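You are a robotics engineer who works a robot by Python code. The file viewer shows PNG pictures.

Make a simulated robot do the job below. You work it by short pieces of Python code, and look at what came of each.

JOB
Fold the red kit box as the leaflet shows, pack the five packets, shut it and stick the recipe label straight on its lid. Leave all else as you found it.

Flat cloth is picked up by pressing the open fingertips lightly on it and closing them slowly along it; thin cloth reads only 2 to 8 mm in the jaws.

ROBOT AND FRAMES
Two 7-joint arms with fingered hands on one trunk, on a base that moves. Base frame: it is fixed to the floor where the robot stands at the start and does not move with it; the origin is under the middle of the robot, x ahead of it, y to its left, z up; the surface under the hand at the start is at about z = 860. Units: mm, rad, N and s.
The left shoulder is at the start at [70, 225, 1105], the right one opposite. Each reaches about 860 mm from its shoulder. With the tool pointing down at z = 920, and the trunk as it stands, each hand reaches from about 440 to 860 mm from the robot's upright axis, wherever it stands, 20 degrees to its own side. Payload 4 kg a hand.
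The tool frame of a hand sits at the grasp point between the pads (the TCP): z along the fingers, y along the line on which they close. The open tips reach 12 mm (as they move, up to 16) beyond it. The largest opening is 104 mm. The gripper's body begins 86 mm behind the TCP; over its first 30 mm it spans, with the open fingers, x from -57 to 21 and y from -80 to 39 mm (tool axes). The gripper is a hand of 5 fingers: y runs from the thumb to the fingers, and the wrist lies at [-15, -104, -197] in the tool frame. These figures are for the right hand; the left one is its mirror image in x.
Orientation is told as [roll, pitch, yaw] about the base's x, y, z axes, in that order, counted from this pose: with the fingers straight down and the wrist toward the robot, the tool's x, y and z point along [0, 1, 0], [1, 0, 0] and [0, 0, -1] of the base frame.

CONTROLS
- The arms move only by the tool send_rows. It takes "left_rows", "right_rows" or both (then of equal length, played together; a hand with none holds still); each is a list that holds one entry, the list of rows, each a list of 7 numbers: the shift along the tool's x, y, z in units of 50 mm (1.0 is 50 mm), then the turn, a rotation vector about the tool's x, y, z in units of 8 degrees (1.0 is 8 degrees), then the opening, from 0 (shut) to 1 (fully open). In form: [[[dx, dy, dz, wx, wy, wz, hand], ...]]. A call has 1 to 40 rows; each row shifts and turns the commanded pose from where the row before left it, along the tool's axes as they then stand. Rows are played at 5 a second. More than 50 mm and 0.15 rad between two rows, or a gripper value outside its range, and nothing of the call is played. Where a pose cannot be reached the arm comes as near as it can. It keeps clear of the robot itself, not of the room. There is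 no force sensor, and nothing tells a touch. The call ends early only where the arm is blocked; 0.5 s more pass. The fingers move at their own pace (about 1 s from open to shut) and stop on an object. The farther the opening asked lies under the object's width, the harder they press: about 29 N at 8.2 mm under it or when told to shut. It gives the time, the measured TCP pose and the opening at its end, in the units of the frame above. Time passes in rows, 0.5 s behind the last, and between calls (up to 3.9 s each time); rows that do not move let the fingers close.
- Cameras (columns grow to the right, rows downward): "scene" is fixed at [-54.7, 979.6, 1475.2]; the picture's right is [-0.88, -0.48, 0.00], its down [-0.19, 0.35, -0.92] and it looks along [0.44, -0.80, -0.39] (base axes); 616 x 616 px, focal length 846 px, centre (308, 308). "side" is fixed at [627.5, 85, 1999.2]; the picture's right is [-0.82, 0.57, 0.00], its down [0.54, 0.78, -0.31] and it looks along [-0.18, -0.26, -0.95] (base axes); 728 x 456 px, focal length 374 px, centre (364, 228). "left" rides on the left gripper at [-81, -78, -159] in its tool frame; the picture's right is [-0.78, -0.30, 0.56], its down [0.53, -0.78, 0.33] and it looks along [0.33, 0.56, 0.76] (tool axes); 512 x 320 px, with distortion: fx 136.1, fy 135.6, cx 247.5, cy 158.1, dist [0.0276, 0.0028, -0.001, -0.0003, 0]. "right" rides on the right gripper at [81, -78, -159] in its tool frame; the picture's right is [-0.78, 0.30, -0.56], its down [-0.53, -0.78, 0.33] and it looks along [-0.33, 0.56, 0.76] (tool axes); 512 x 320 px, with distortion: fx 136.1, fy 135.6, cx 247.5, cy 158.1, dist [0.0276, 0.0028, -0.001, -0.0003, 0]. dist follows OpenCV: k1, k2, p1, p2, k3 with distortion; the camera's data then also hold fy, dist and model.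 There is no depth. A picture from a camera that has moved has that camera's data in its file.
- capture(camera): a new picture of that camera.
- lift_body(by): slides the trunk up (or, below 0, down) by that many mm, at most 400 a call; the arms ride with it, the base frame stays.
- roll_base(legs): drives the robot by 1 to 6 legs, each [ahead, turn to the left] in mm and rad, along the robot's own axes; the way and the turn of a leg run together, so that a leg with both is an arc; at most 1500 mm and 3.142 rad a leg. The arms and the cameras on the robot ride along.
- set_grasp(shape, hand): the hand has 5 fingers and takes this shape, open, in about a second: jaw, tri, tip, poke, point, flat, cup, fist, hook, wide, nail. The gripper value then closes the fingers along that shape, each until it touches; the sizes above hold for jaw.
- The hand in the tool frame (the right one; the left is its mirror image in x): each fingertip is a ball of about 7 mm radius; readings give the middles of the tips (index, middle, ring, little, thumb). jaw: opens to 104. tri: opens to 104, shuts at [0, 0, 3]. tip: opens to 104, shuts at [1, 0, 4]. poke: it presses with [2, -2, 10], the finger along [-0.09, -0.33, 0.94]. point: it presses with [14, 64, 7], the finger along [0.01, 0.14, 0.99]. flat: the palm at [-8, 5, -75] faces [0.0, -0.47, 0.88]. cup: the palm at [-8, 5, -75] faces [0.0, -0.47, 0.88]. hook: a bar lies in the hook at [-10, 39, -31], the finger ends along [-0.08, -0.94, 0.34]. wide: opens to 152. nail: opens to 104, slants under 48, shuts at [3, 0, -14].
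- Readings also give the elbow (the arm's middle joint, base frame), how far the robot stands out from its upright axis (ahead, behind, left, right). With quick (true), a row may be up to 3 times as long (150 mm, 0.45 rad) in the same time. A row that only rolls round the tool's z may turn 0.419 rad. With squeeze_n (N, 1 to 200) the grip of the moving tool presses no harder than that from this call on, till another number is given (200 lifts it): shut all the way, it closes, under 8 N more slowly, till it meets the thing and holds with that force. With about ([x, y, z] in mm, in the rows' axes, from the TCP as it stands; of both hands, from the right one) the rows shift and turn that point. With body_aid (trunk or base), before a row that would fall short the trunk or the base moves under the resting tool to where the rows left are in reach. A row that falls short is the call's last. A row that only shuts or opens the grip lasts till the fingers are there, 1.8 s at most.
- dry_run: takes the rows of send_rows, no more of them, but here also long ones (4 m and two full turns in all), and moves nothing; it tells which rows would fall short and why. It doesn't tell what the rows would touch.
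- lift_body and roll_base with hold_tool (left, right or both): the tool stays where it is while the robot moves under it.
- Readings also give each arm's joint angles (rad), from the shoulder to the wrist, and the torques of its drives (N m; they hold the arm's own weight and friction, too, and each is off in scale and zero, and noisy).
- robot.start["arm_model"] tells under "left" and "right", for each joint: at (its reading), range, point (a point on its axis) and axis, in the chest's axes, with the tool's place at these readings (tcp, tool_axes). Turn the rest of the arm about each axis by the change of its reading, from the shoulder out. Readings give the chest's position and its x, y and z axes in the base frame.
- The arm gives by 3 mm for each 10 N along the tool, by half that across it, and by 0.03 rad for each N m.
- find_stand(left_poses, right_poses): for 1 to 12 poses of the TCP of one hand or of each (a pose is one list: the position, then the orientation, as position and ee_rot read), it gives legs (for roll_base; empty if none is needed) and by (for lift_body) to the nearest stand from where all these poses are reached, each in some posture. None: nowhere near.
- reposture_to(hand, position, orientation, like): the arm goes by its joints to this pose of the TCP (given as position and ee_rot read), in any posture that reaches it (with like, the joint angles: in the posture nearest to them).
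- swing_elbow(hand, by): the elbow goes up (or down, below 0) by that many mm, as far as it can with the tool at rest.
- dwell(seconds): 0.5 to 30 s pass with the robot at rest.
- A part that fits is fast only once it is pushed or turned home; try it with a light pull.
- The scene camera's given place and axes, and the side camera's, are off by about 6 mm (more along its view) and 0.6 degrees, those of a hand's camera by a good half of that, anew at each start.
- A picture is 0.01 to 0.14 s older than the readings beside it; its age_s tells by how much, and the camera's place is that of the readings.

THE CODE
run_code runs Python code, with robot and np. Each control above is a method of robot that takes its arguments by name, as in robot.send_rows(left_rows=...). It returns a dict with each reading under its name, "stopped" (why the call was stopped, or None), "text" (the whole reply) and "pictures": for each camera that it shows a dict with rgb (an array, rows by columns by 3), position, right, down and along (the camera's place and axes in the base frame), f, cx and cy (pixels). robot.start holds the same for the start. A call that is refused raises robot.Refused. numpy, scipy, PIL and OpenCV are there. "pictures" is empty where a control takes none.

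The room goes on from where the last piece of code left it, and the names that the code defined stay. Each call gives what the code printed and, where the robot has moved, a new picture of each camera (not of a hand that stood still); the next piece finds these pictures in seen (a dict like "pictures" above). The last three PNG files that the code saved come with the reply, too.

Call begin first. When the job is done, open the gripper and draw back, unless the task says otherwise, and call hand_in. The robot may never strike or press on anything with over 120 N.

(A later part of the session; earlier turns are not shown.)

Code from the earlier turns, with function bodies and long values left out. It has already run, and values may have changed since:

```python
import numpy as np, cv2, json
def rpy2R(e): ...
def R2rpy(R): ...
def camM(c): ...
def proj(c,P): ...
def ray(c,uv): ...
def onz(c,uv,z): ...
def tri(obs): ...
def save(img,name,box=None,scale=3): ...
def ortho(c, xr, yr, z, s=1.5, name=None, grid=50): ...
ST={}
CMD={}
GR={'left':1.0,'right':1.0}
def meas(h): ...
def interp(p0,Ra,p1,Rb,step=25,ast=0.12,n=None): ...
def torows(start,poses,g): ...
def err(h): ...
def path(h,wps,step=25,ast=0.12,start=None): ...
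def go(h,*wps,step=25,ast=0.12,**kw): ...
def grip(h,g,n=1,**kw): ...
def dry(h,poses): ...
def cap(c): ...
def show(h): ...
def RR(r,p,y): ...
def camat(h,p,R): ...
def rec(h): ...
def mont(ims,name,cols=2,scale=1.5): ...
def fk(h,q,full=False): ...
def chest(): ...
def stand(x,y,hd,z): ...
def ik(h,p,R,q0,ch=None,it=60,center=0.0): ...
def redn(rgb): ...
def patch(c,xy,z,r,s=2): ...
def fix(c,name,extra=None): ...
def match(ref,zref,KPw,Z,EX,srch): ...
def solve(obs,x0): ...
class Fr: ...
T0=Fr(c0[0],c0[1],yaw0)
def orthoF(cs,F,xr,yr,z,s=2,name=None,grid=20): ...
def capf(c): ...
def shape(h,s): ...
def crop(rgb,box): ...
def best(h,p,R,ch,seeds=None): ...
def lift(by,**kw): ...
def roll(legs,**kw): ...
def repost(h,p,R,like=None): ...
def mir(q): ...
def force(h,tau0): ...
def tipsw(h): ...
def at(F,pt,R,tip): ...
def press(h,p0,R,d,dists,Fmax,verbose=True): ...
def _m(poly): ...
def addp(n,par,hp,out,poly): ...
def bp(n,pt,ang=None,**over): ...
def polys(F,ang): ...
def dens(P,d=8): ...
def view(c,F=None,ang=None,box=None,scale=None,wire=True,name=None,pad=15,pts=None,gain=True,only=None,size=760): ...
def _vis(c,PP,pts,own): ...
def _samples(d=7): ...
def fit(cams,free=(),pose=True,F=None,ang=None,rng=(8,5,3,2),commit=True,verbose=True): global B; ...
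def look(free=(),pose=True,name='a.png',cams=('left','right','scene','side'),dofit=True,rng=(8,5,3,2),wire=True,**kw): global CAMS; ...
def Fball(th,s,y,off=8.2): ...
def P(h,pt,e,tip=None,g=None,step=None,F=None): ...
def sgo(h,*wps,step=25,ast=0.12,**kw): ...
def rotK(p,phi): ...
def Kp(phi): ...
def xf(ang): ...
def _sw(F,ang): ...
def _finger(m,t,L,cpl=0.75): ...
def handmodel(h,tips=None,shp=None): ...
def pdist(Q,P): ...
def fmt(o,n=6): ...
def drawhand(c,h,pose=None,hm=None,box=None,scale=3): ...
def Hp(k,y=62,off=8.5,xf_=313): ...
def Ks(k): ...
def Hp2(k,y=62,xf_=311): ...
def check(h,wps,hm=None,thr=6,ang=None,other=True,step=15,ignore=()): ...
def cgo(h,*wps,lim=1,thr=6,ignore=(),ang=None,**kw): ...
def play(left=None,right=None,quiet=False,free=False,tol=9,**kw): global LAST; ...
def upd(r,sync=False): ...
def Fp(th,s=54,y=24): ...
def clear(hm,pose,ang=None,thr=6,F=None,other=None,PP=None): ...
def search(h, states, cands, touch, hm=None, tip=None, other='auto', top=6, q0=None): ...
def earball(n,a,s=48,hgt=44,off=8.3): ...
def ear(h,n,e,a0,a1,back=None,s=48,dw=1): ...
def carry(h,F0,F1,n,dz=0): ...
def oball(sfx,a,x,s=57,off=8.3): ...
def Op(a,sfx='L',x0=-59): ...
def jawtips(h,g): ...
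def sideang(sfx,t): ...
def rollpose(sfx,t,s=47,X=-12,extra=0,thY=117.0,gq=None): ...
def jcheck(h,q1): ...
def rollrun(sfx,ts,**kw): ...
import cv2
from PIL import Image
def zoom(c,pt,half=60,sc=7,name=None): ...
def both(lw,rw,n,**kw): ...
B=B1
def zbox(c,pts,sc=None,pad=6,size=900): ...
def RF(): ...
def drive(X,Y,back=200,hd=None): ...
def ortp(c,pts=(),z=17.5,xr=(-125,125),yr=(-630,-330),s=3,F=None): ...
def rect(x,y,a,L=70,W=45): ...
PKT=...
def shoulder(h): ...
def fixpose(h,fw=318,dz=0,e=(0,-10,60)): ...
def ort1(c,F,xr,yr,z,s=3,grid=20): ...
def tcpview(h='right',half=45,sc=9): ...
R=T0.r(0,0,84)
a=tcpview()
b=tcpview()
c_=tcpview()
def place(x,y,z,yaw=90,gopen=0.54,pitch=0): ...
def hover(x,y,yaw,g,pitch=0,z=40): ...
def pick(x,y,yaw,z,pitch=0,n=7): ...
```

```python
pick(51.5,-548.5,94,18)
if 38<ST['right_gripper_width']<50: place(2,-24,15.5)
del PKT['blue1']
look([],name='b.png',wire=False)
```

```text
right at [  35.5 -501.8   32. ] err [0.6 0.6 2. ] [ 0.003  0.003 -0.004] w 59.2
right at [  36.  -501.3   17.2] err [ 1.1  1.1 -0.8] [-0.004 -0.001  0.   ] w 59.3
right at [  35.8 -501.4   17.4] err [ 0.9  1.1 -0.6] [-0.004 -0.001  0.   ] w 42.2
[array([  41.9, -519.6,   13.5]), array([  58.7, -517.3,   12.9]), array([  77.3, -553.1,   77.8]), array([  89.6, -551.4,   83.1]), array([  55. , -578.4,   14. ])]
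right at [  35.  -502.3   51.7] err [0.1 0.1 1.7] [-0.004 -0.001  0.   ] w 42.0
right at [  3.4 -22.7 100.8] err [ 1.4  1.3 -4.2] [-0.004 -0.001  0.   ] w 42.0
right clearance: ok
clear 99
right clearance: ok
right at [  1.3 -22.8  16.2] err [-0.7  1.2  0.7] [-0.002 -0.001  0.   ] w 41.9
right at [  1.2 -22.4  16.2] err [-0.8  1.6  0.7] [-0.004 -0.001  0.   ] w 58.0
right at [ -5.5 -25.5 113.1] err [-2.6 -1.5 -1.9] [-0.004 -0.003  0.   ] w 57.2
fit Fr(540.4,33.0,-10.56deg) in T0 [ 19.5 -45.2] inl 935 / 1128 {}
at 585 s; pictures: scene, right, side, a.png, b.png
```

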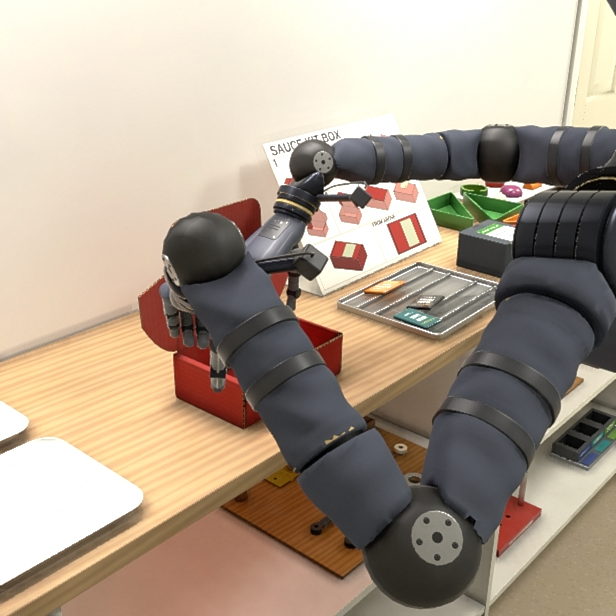

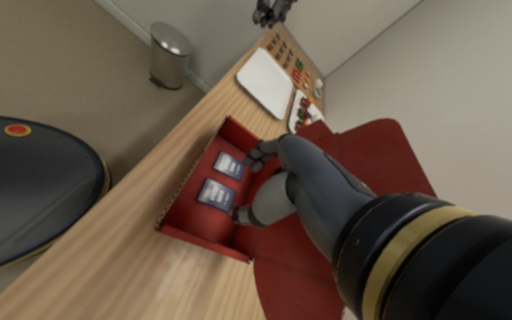

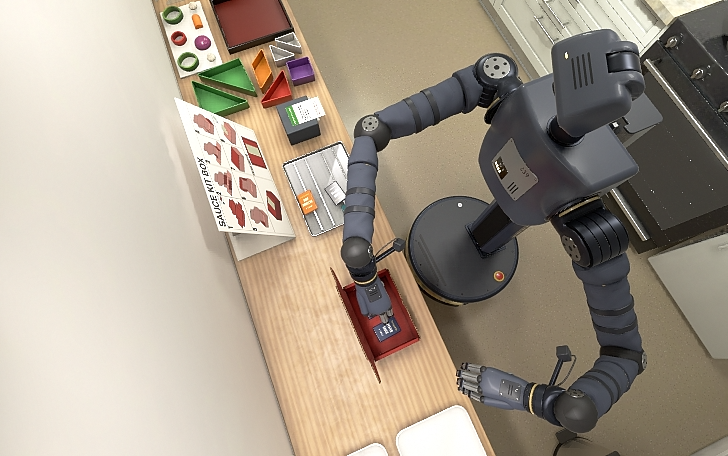

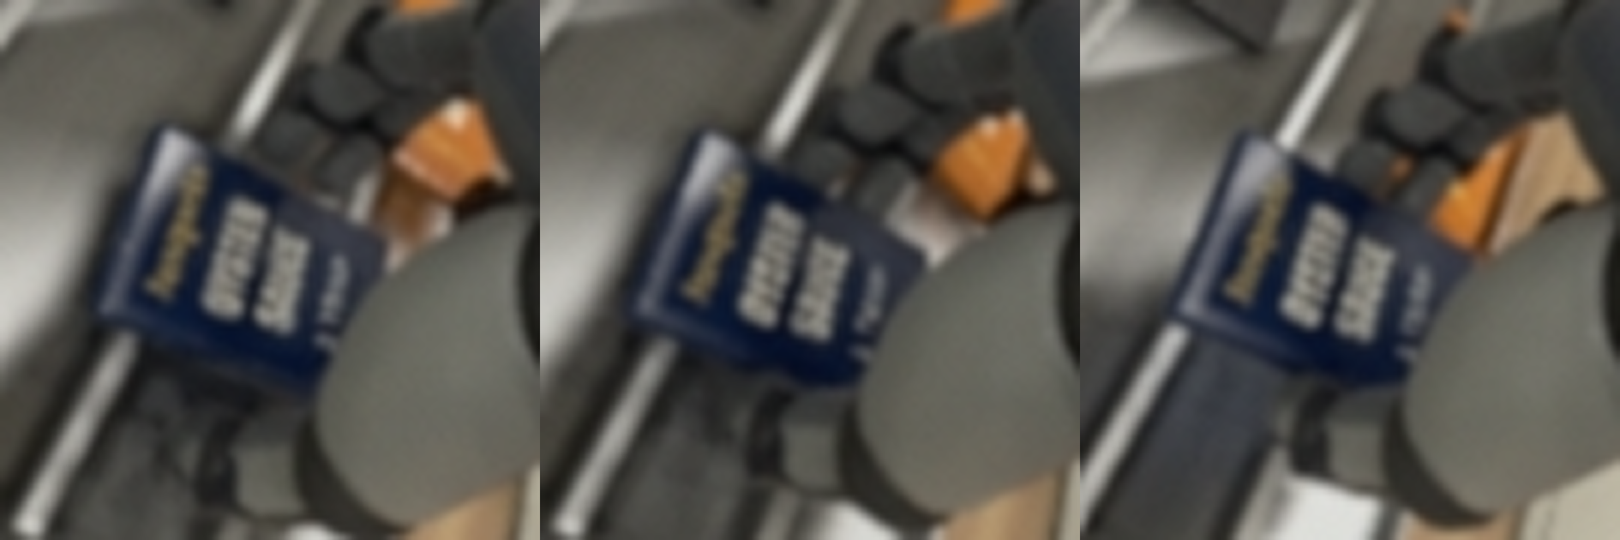

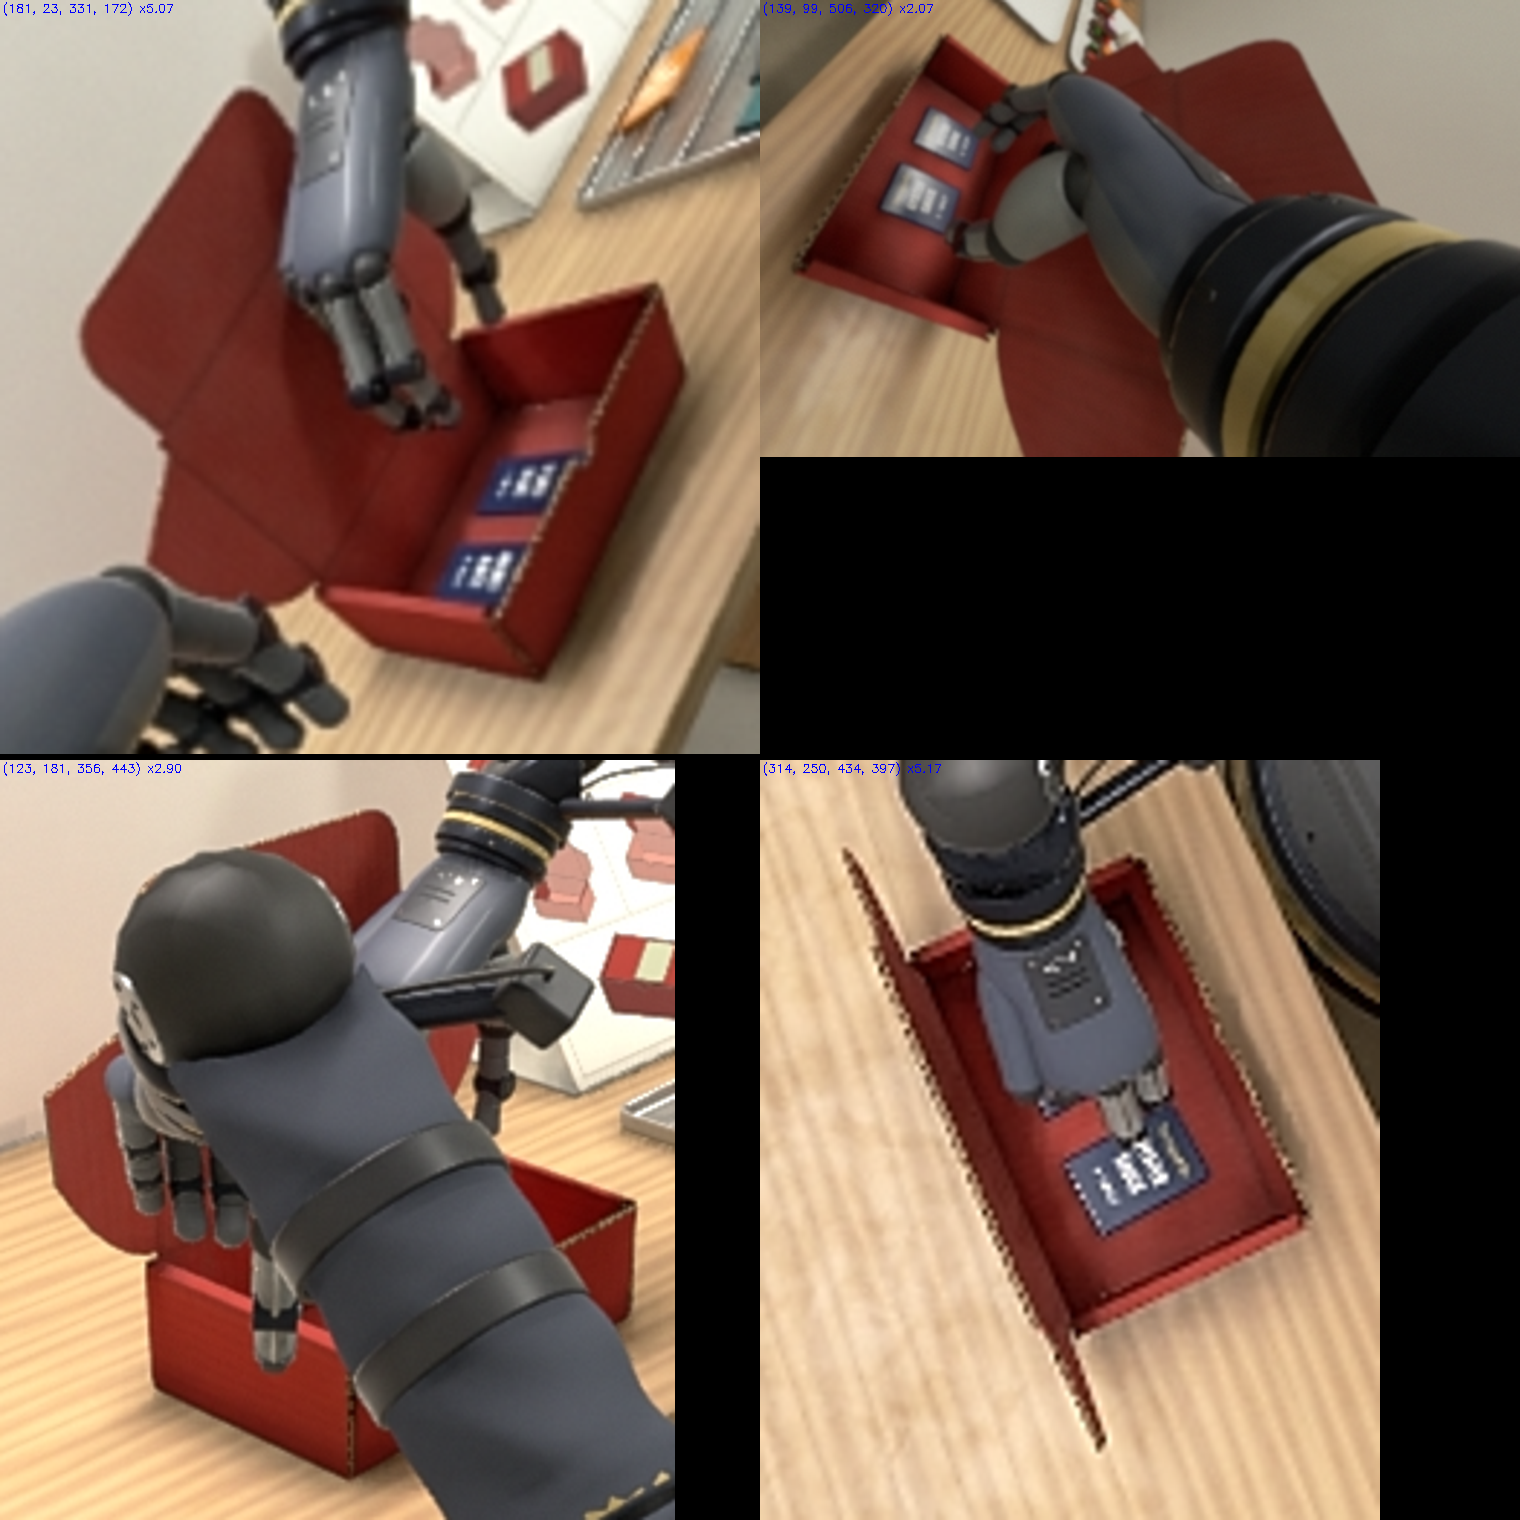

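```python
PKT['black']=(-17.5,-451.5,99.5)
hover(-18,-451.5,9.5,0.57,pitch=6)
```

```text
right at [ -30.5 -406.7   49.3] err [2.8 0.  1.3] [-0.     0.002  0.005] w 59.2
right at [ -31.2 -405.6   40.8] err [2.1 1.1 0.8] [-0.     0.002  0.005] w 59.2
[ 1.35  1.06 -1.64  1.98  0.94 -1.    0.92] [array([  17.1, -435.2,   32.8]), array([  21.6, -451.9,   32.6]), array([ -12.2, -475.3,   96.4]), array([ -12.2, -486.5,  103.4]), array([ -53. , -456.8,   41.8])]
at 591 s; pictures: scene, right, side, a.png
```

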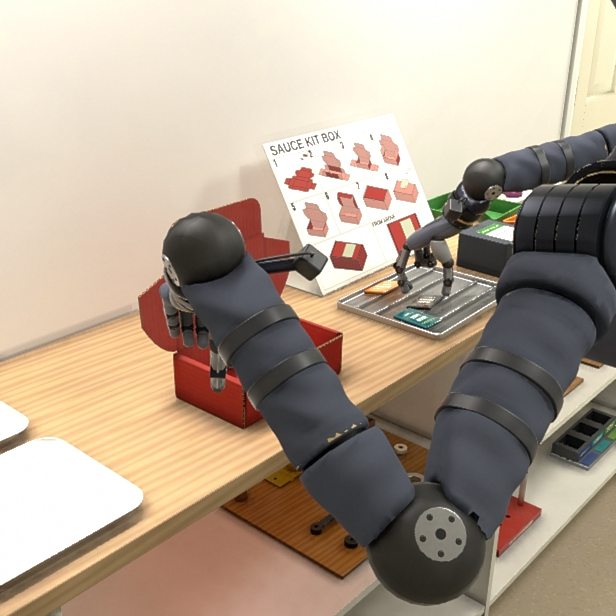

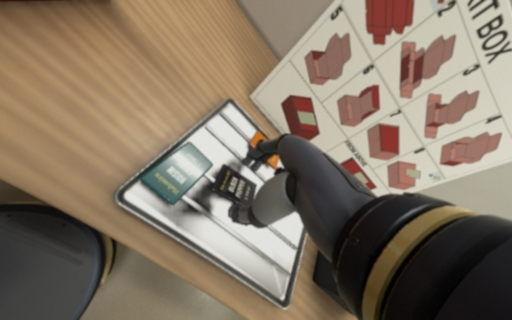

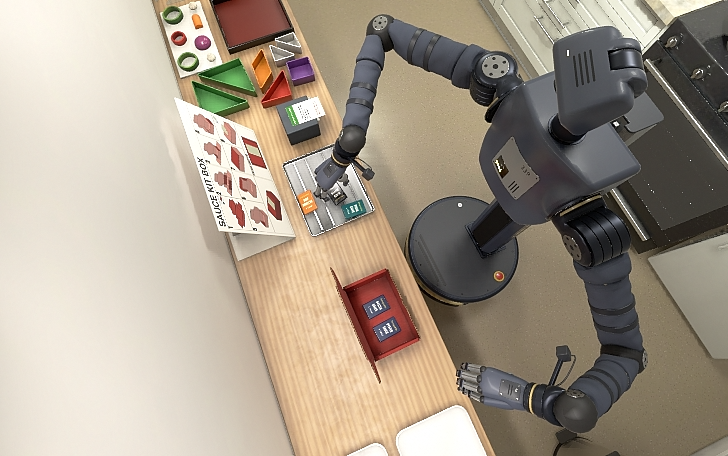

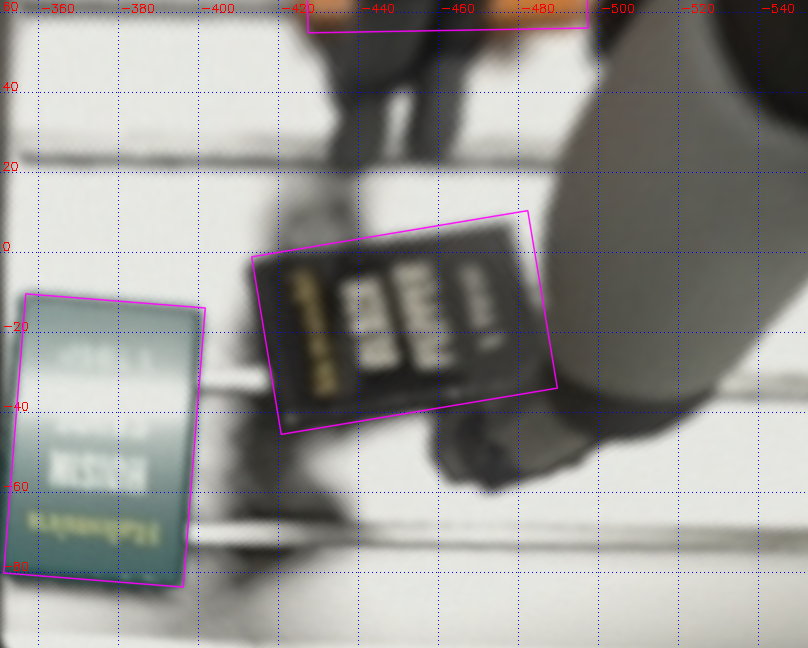

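```python
go('right',(T0.w([-19.5,-450.5,38]),T0.r(0,6,9.5),0.53),free=True)
pick(-19.5,-450.5,9.5,18.5,pitch=6)
```

```text
right at [ -34.3 -404.9   37.5] err [ 0.6  0.7 -0.5] [-0.     0.002  0.005] w 52.2
right at [ -33.9 -406.    30.7] err [ 1.  -0.3  0.7] [-0.     0.002  0.005] w 54.4
right at [ -33.  -404.    19.5] err [1.9 1.7 1. ] [ 0.004 -0.    -0.003] w 54.2
right at [ -33.1 -404.1   19.2] err [1.7 1.5 0.7] [ 0.002 -0.001 -0.003] w 43.4
[array([   8. , -436.1,   12.2]), array([  11.4, -452.5,   11.8]), array([ -14. , -472.7,   82.7]), array([ -11.6, -485.4,   88.5]), array([ -47.7, -453.9,   18.7])]
right at [ -33.8 -405.5   48.1] err [ 1.1  0.1 -1.9] [ 0.004  0.002 -0.003] w 42.9
at 597 s; pictures: scene, right, side, a.png
```

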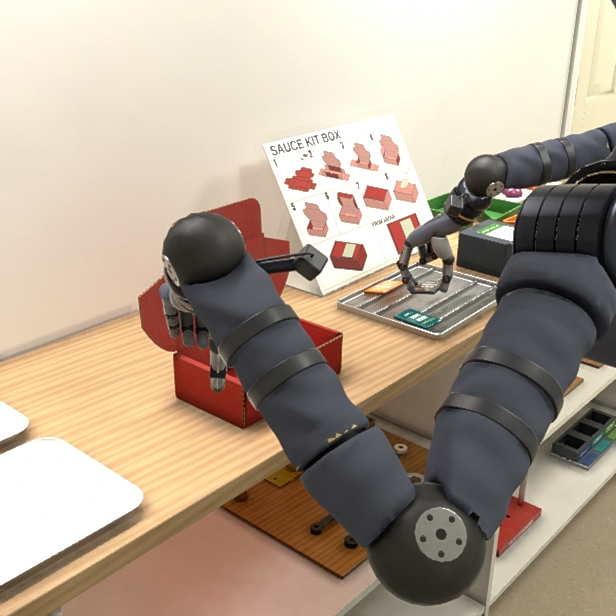

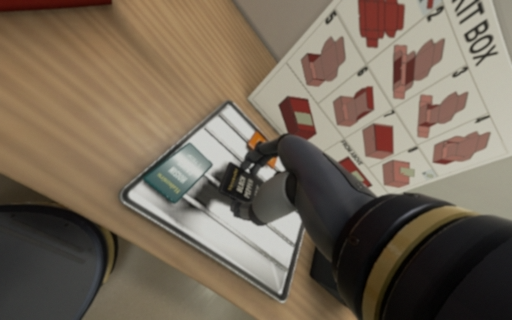

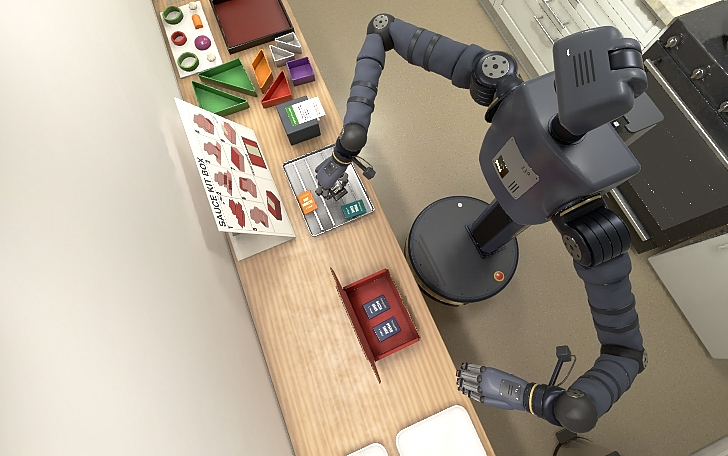

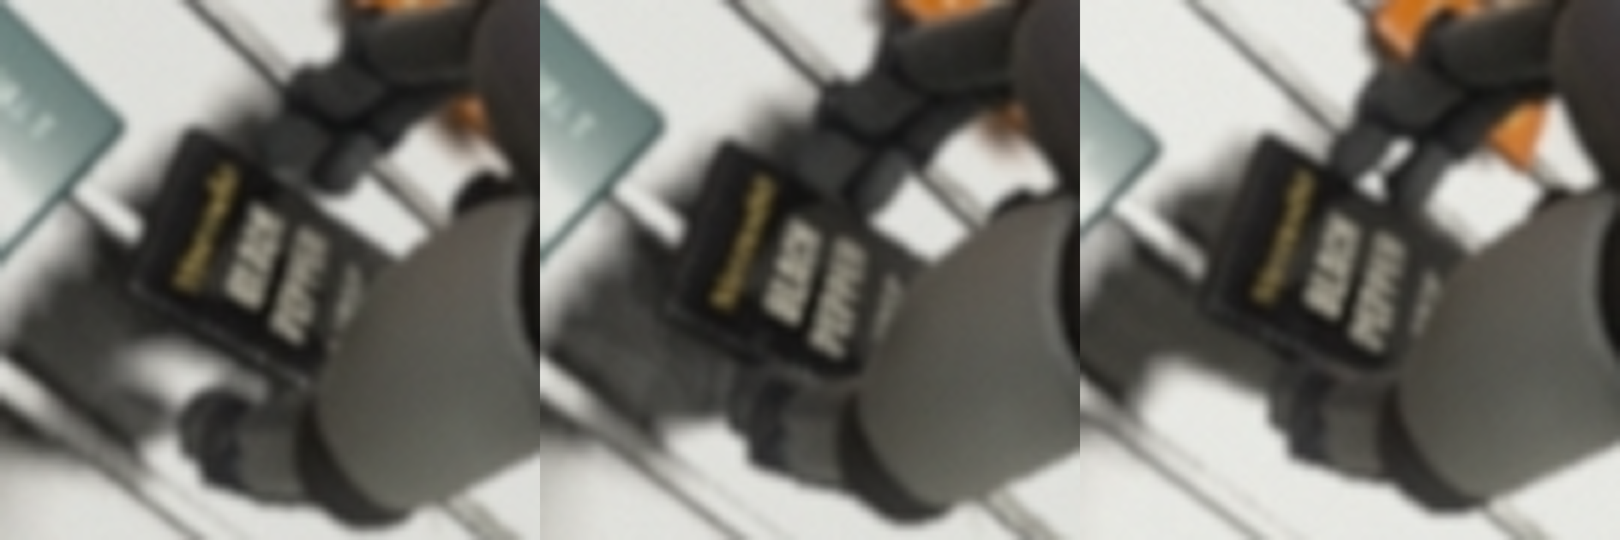

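```python
sgo('right',(T0.w([-20,-440,110]),T0.r(0,3,20),0.0),(T0.w([-20,-300,115]),T0.r(0,0,80),0.0),free=True)
place(2,37,20.5)
del PKT['black']
look([],name='b.png',wire=False)
hover(-47,-376.5,-4.5,0.79)
```

```text
right at [ -35.4 -253.1  116.1] err [1.5 2.1 1.1] [ 0.002  0.005 -0.003] w 43.0
right at [  1.4  37.2 104.8] err [-0.6  0.2 -0.2] [0.002 0.    0.001] w 42.6
right clearance: mid1/iL:6@5 mid2/iL:6@5 mid1/rL:6@4 mid2/rL:6@4
clear 6.0
right clearance: ok
right at [ 1.5 37.3 22.1] err [-0.6  0.3  1.6] [ 0.009 -0.001  0.001] w 42.1
right at [ 0.4 37.1 20.4] err [-1.6  0.1 -0.1] [ 0.005 -0.001  0.001] w 59.0
right at [ -2.5  36.1 113.1] err [ 0.5 -0.9 -1.9] [ 0.002 -0.004  0.   ] w 56.6
fit Fr(540.1,33.3,-10.40deg) in T0 [ 19.1 -45. ] inl 929 / 1080 {}
right at [ -65.2 -330.3   46.2] err [-1.5  1.8 -1.8] [-0.001  0.001  0.003] w 82.8
right at [ -65.4 -332.4   40.8] err [-1.7 -0.4  0.8] [-0.     0.001  0.005] w 82.8
[ 1.35  0.87 -1.72  2.18  0.62 -1.33  1.53] [array([ 1.000e-01, -3.713e+02,  3.720e+01]), array([  -1.2, -388.6,   36.6]), array([ -57.2, -401.8,   95.7]), array([ -59.6, -413.8,  102.9]), array([ -98.2, -373.4,   38.2])]
at 614 s; pictures: scene, right, side, b.png, a.png
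```

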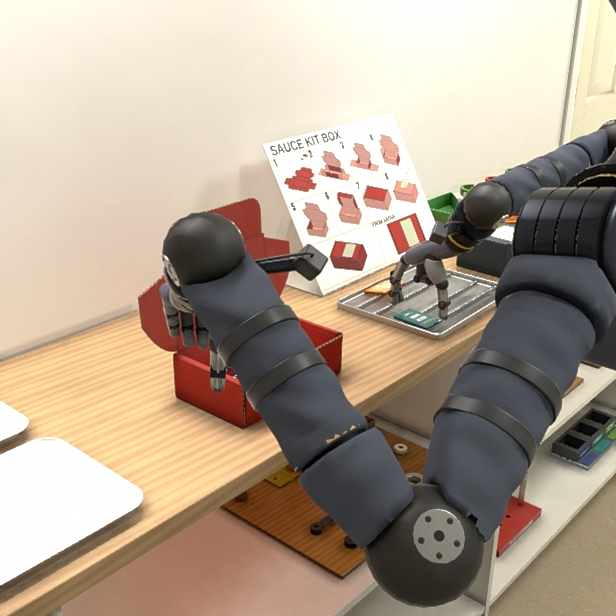

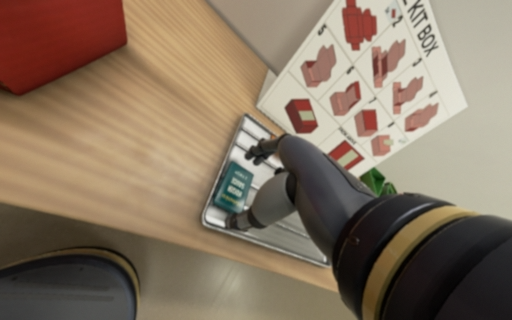

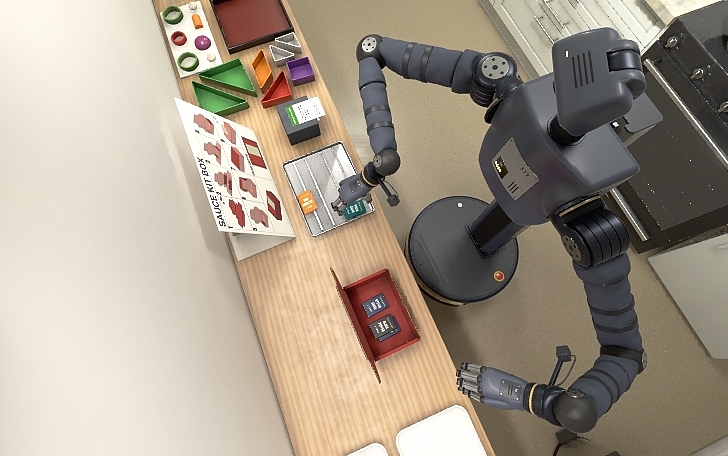

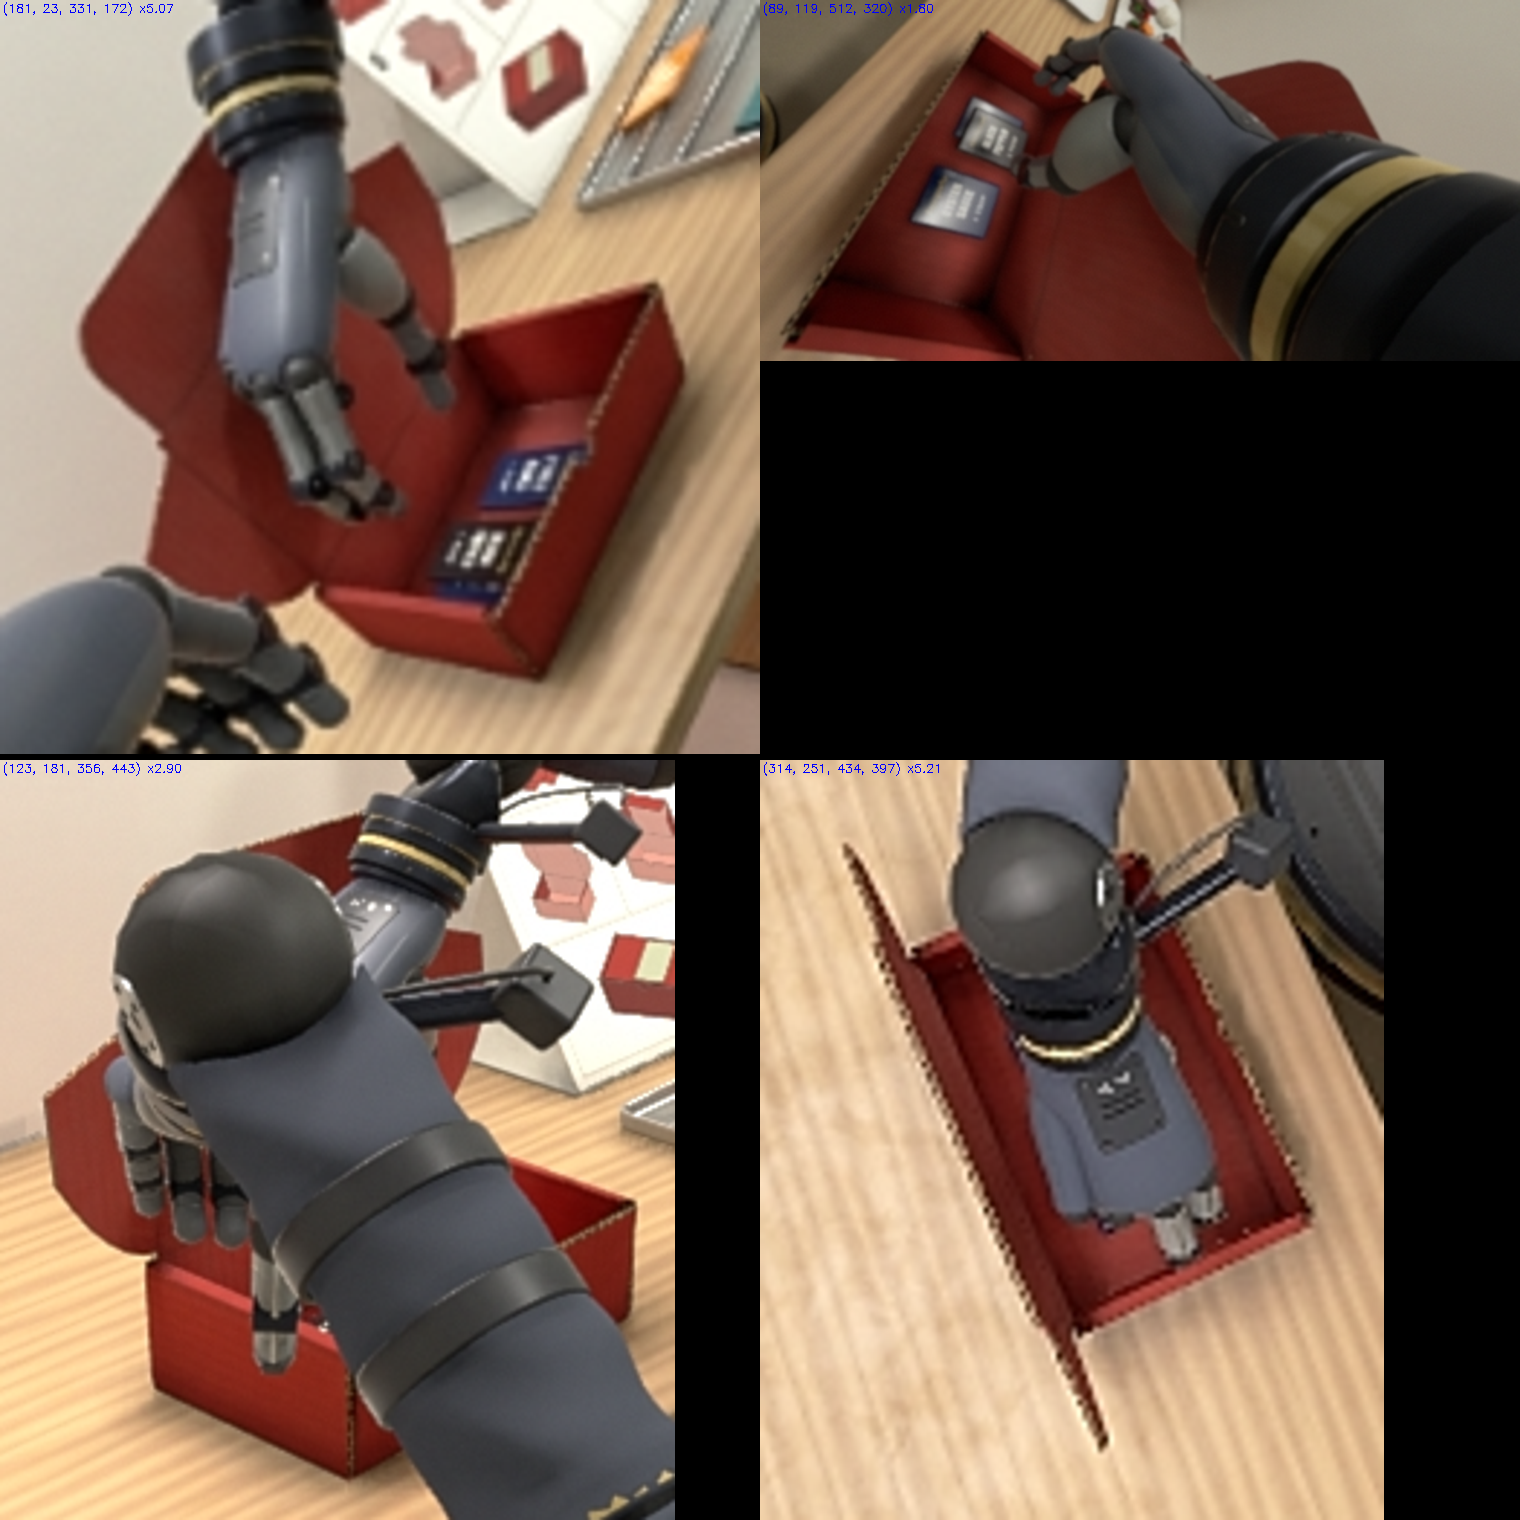

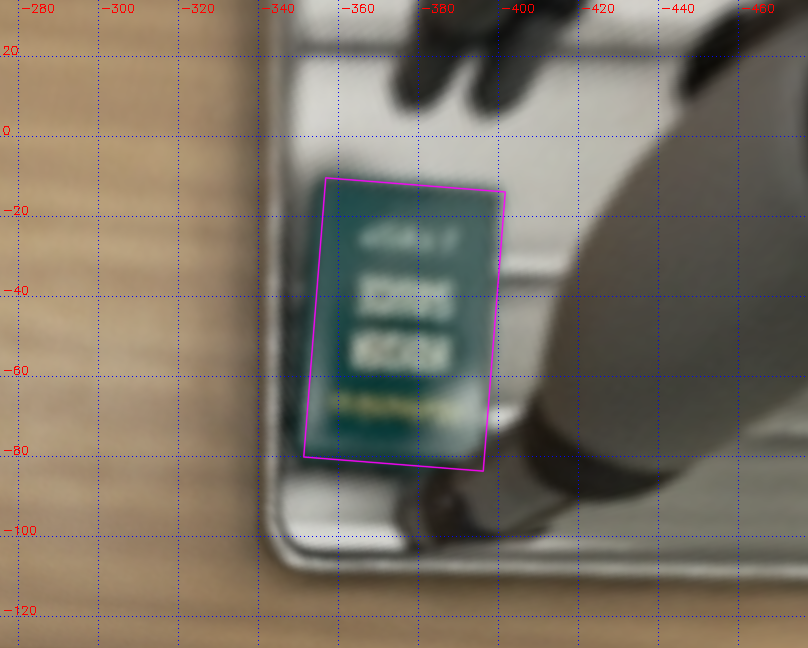

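```python
go('right',(T0.w([-44.3,-376.5,37]),T0.r(0,0,-4.5),0.755),free=True)
print([T0.b(t).round(1) for t in tipsw('right')])
pick(-44.3,-376.5,-4.5,17.8)
```

```text
right at [ -61.4 -330.8   36.8] err [-0.4  1.1 -0.2] [-0.004  0.003 -0.005] w 78.0
[array([   0.8, -371.3,   32.4]), array([  -0.4, -387.5,   32.3]), array([ -52.7, -399.8,   94.1]), array([ -56. , -411.4,  100.2]), array([ -88.7, -371.5,   32.3])]
right at [ -60.7 -331.6   29.4] err [ 0.2  0.3 -0.6] [-0.004  0.001 -0.005] w 82.1
right at [ -62.1 -330.8   19.7] err [-1.1  1.1  1.9] [-0.006  0.001 -0.005] w 82.1
right at [ -62.1 -330.7   20. ] err [-1.1  1.2  2.2] [-0.004  0.001 -0.005] w 75.2
[array([ -10.4, -370.3,   15.3]), array([  -5.3, -386. ,   16.1]), array([ -53.8, -399. ,   75. ]), array([ -55.8, -410.3,   81.9]), array([ -96. , -371.1,   16.4])]
right at [ -60.8 -331.5   50.8] err [0.1 0.4 0.8] [-0.     0.002 -0.004] w 69.9
at 620 s; pictures: scene, right, side, a.png
```

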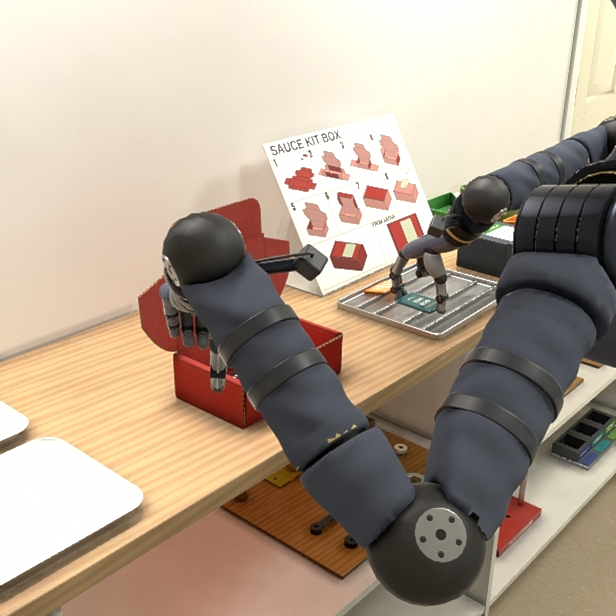

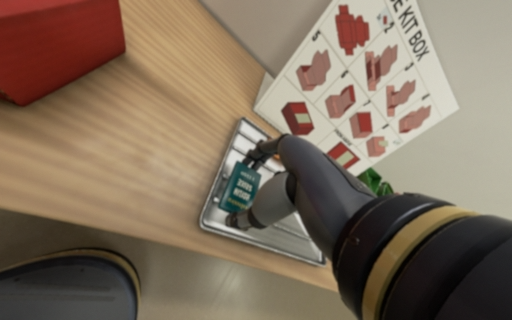

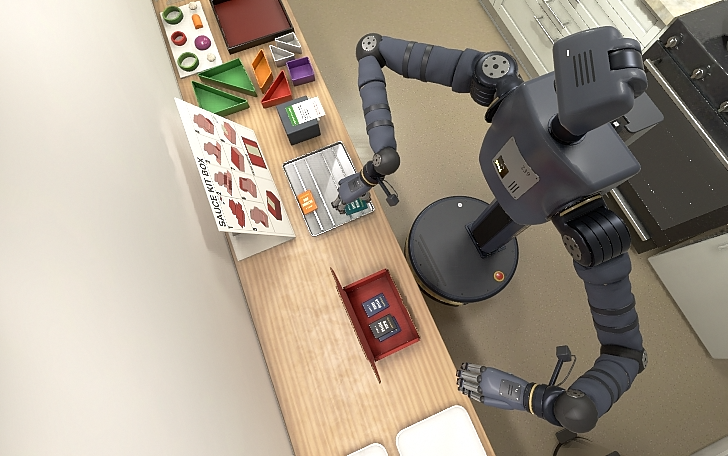

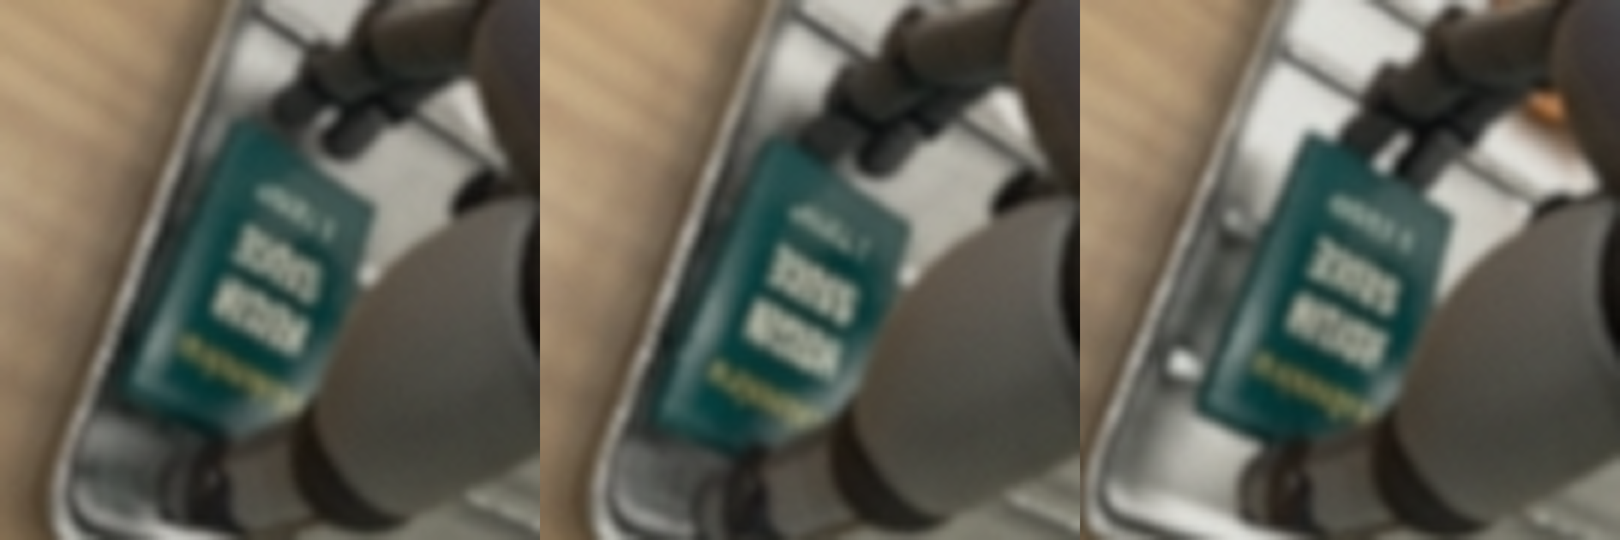

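```python
sgo('right',(T0.w([-40,-376,105]),T0.r(0,0,5),0.0),(T0.w([-25,-290,115]),T0.r(0,0,80),0.0),free=True)
print(ST['right_gripper_width'])
place(2,-25,28,gopen=0.78)
del PKT['green']
look([],name='b.png',wire=False)
sgo('right',(B.w([-25,-200,125]),B.r(0,0,85),0.78),free=True)
shape('right','tip'); grip('right',0.82)
PKT['orange']=(78.5,-463.5,91)
hover(80,-463.5,91,0.82)
```

```text
right at [ -43.1 -246.1  114.9] err [-0.8 -0.8 -0.1] [-0.     0.001 -0.005] w 69.9
69.9
right at [ -1.7 -22.2 104.7] err [-3.8  2.8 -0.3] [0.002 0.    0.003] w 67.8
right clearance: ok
clear 99
right clearance: ok
right at [  0.5 -25.9  27.7] err [-1.6 -0.9 -0.3] [0.002 0.    0.003] w 68.5
right at [  0.5 -26.1  27.8] err [-1.5 -1.1 -0.2] [0.002 0.    0.003] w 80.7
right at [ -4.1 -22.1 114. ] err [-1.1  3.  -1. ] [ 0.002 -0.002  0.003] w 81.0
fit Fr(540.7,32.2,-10.63deg) in T0 [ 19.9 -45.9] inl 909 / 1135 {}
right at [ -24.5 -201.2  126. ] err [ 0.5 -1.2  1. ] [ 0.002 -0.004  0.004] w 81.0
right at [ -24.7 -201.3  126.1] err [ 0.2 -1.1  0.9] [ 0.001 -0.003  0.003] w 91.6
right at [  62.4 -417.3   47.1] err [-2.6 -0.5 -0.9] [ 0.003 -0.001 -0.002] w 90.8
right at [  62.5 -416.6   41.3] err [-2.4  0.2  1.3] [ 0.004 -0.002 -0.002] w 90.8
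[ 1.3   0.68 -1.42  0.97  2.06 -1.32 -1.46] [array([  77.4, -418.8,   35.7]), array([  86.5, -466.8,   88.8]), array([ 102.3, -470.4,   97.3]), array([ 113.7, -471.5,  103.7]), array([  79.3, -512.8,   38.4])]
at 639 s; pictures: scene, right, side, b.png, a.png
```

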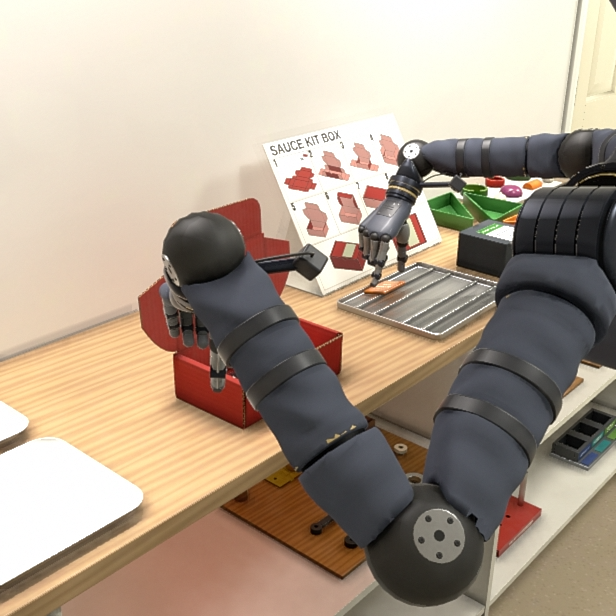

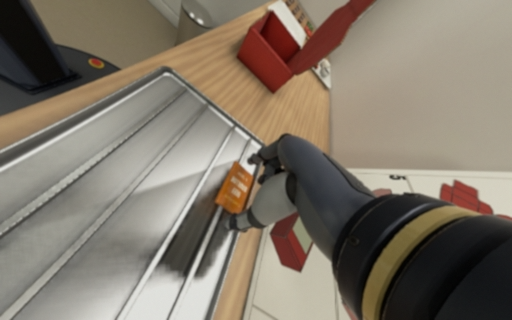

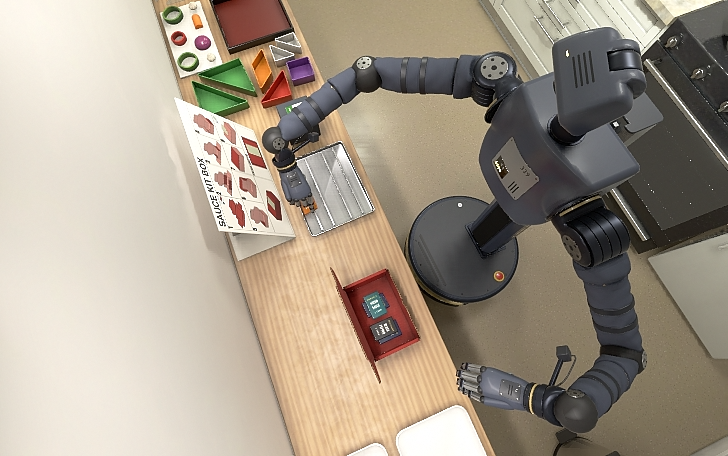

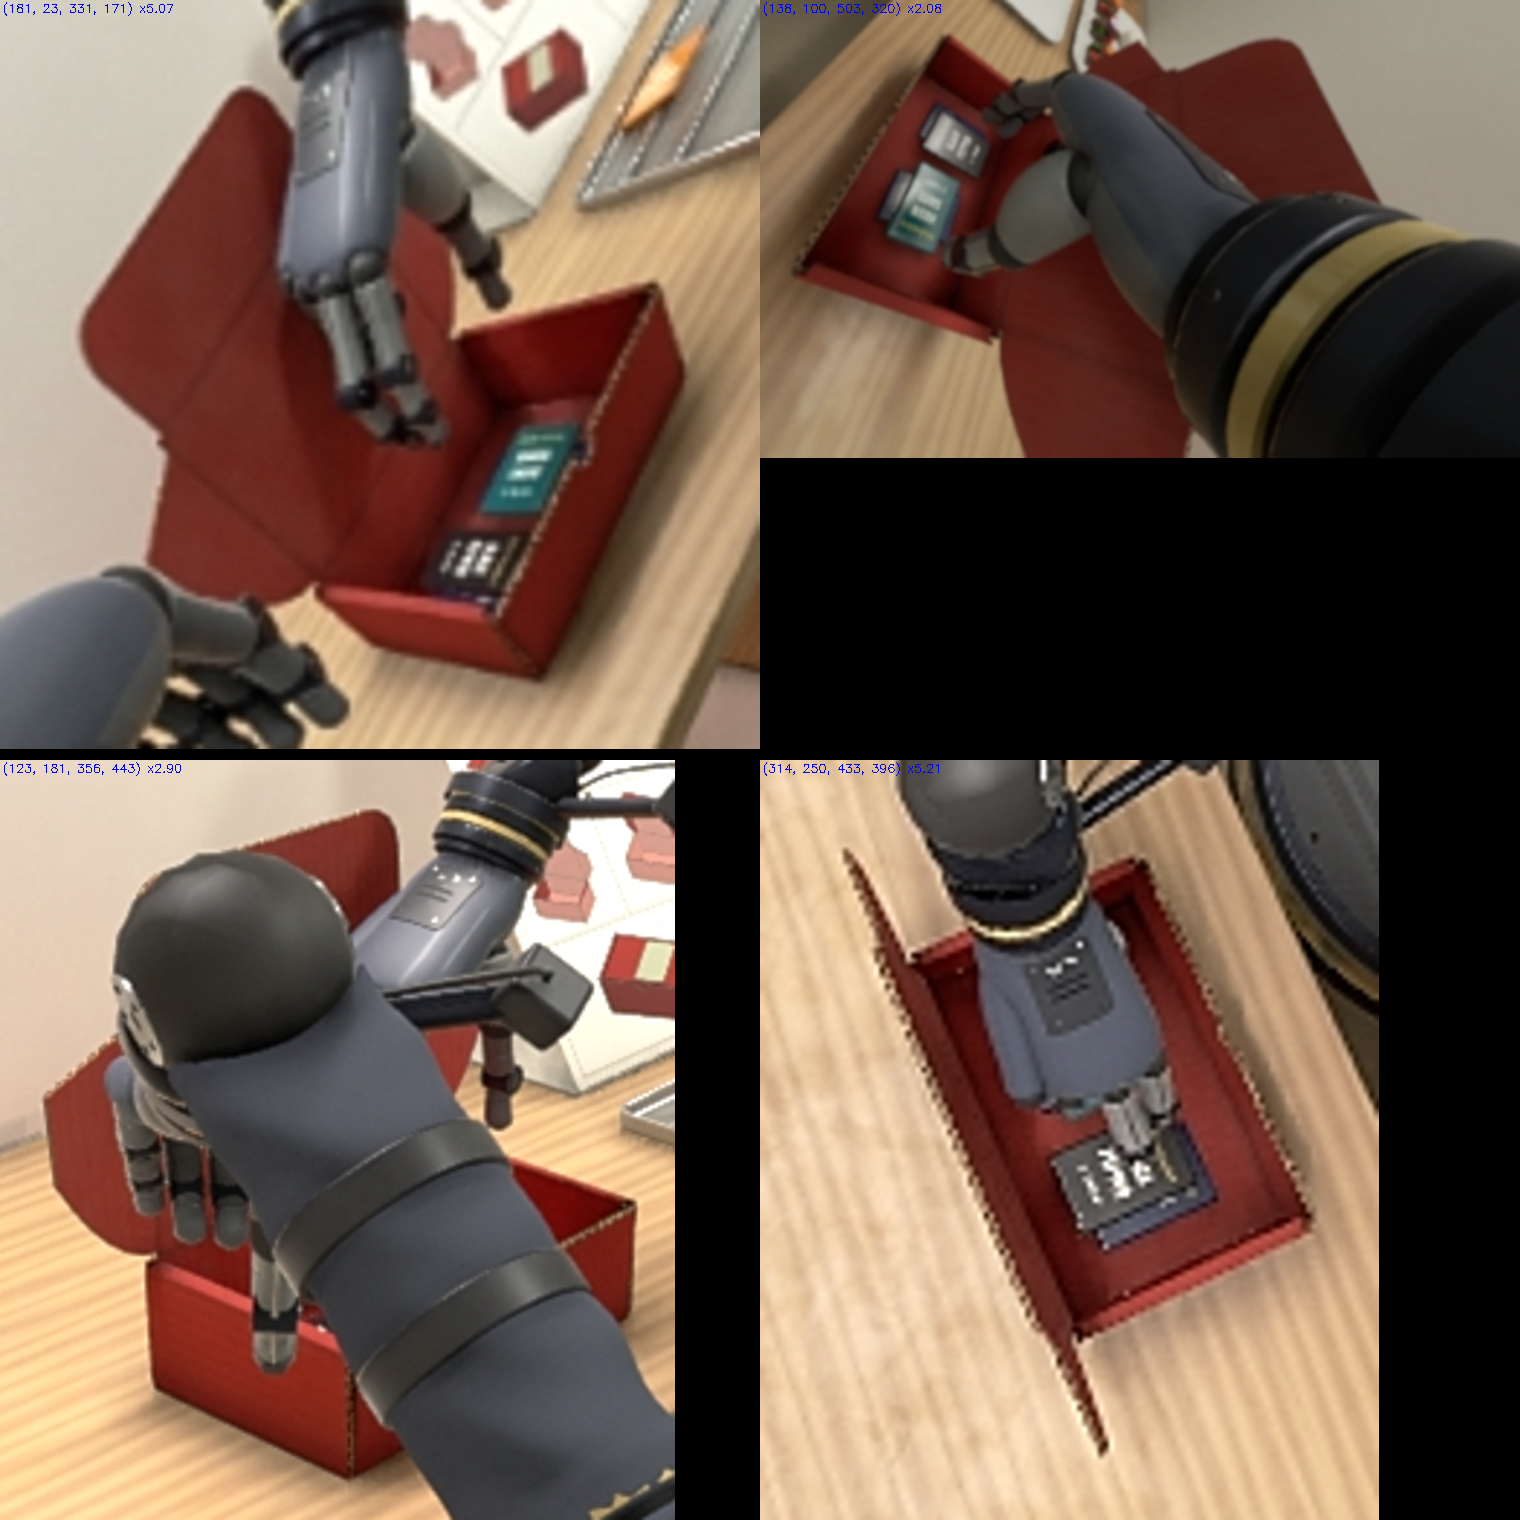

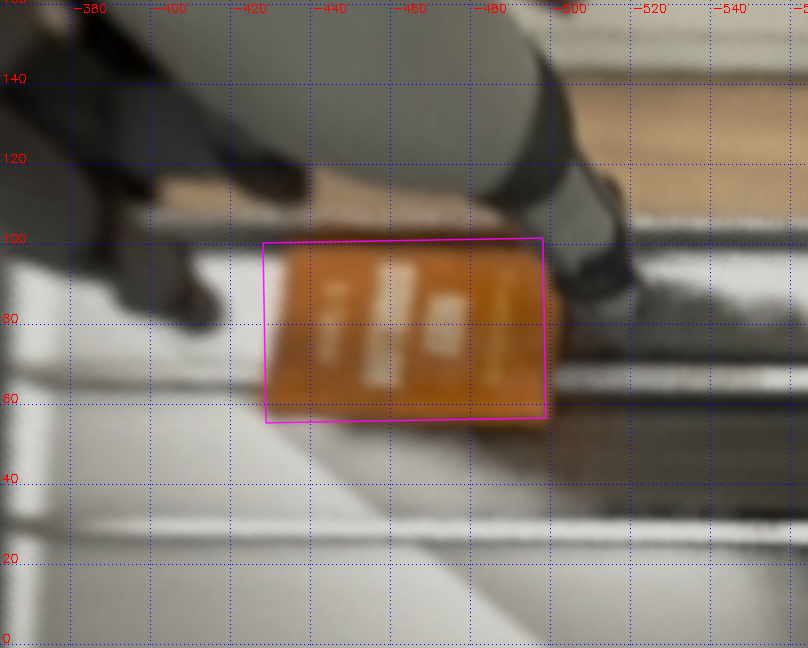

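```python
go('right',(T0.w([83,-463,36]),T0.r(0,0,91),0.82),free=True)
print([T0.b(t).round(1) for t in tipsw('right')])
pick(83,-463,91,17)
```

```text
right at [  67.3 -415.5   34.9] err [-0.6  0.8 -1.1] [ 0.004 -0.    -0.001] w 90.8
[array([  82.1, -417.8,   29.3]), array([  91.4, -465.8,   82.4]), array([ 107.2, -469.3,   90.9]), array([ 118.6, -470.4,   97.3]), array([  84.2, -511.8,   32. ])]
right at [  67.2 -417.5   29.7] err [-0.7 -1.1 -0.3] [0.001 0.006 0.   ] w 90.8
right at [  67.  -418.4   18.2] err [-0.8 -2.1  1.2] [ 0.001  0.006 -0.002] w 90.8
right at [  66.9 -418.5   18.4] err [-0.9 -2.1  1.4] [-0.001  0.006  0.   ] w 77.5
[array([  80.7, -411.3,   14.3]), array([  91.3, -468.4,   65.8]), array([ 107.1, -471.9,   74.3]), array([ 118.6, -472.9,   80.6]), array([  82.2, -499.6,   15.2])]
right at [  68.2 -416.2   50.7] err [0.3 0.2 0.7] [-0.001  0.006  0.   ] w 76.0
at 645 s; pictures: scene, right, side, a.png
```

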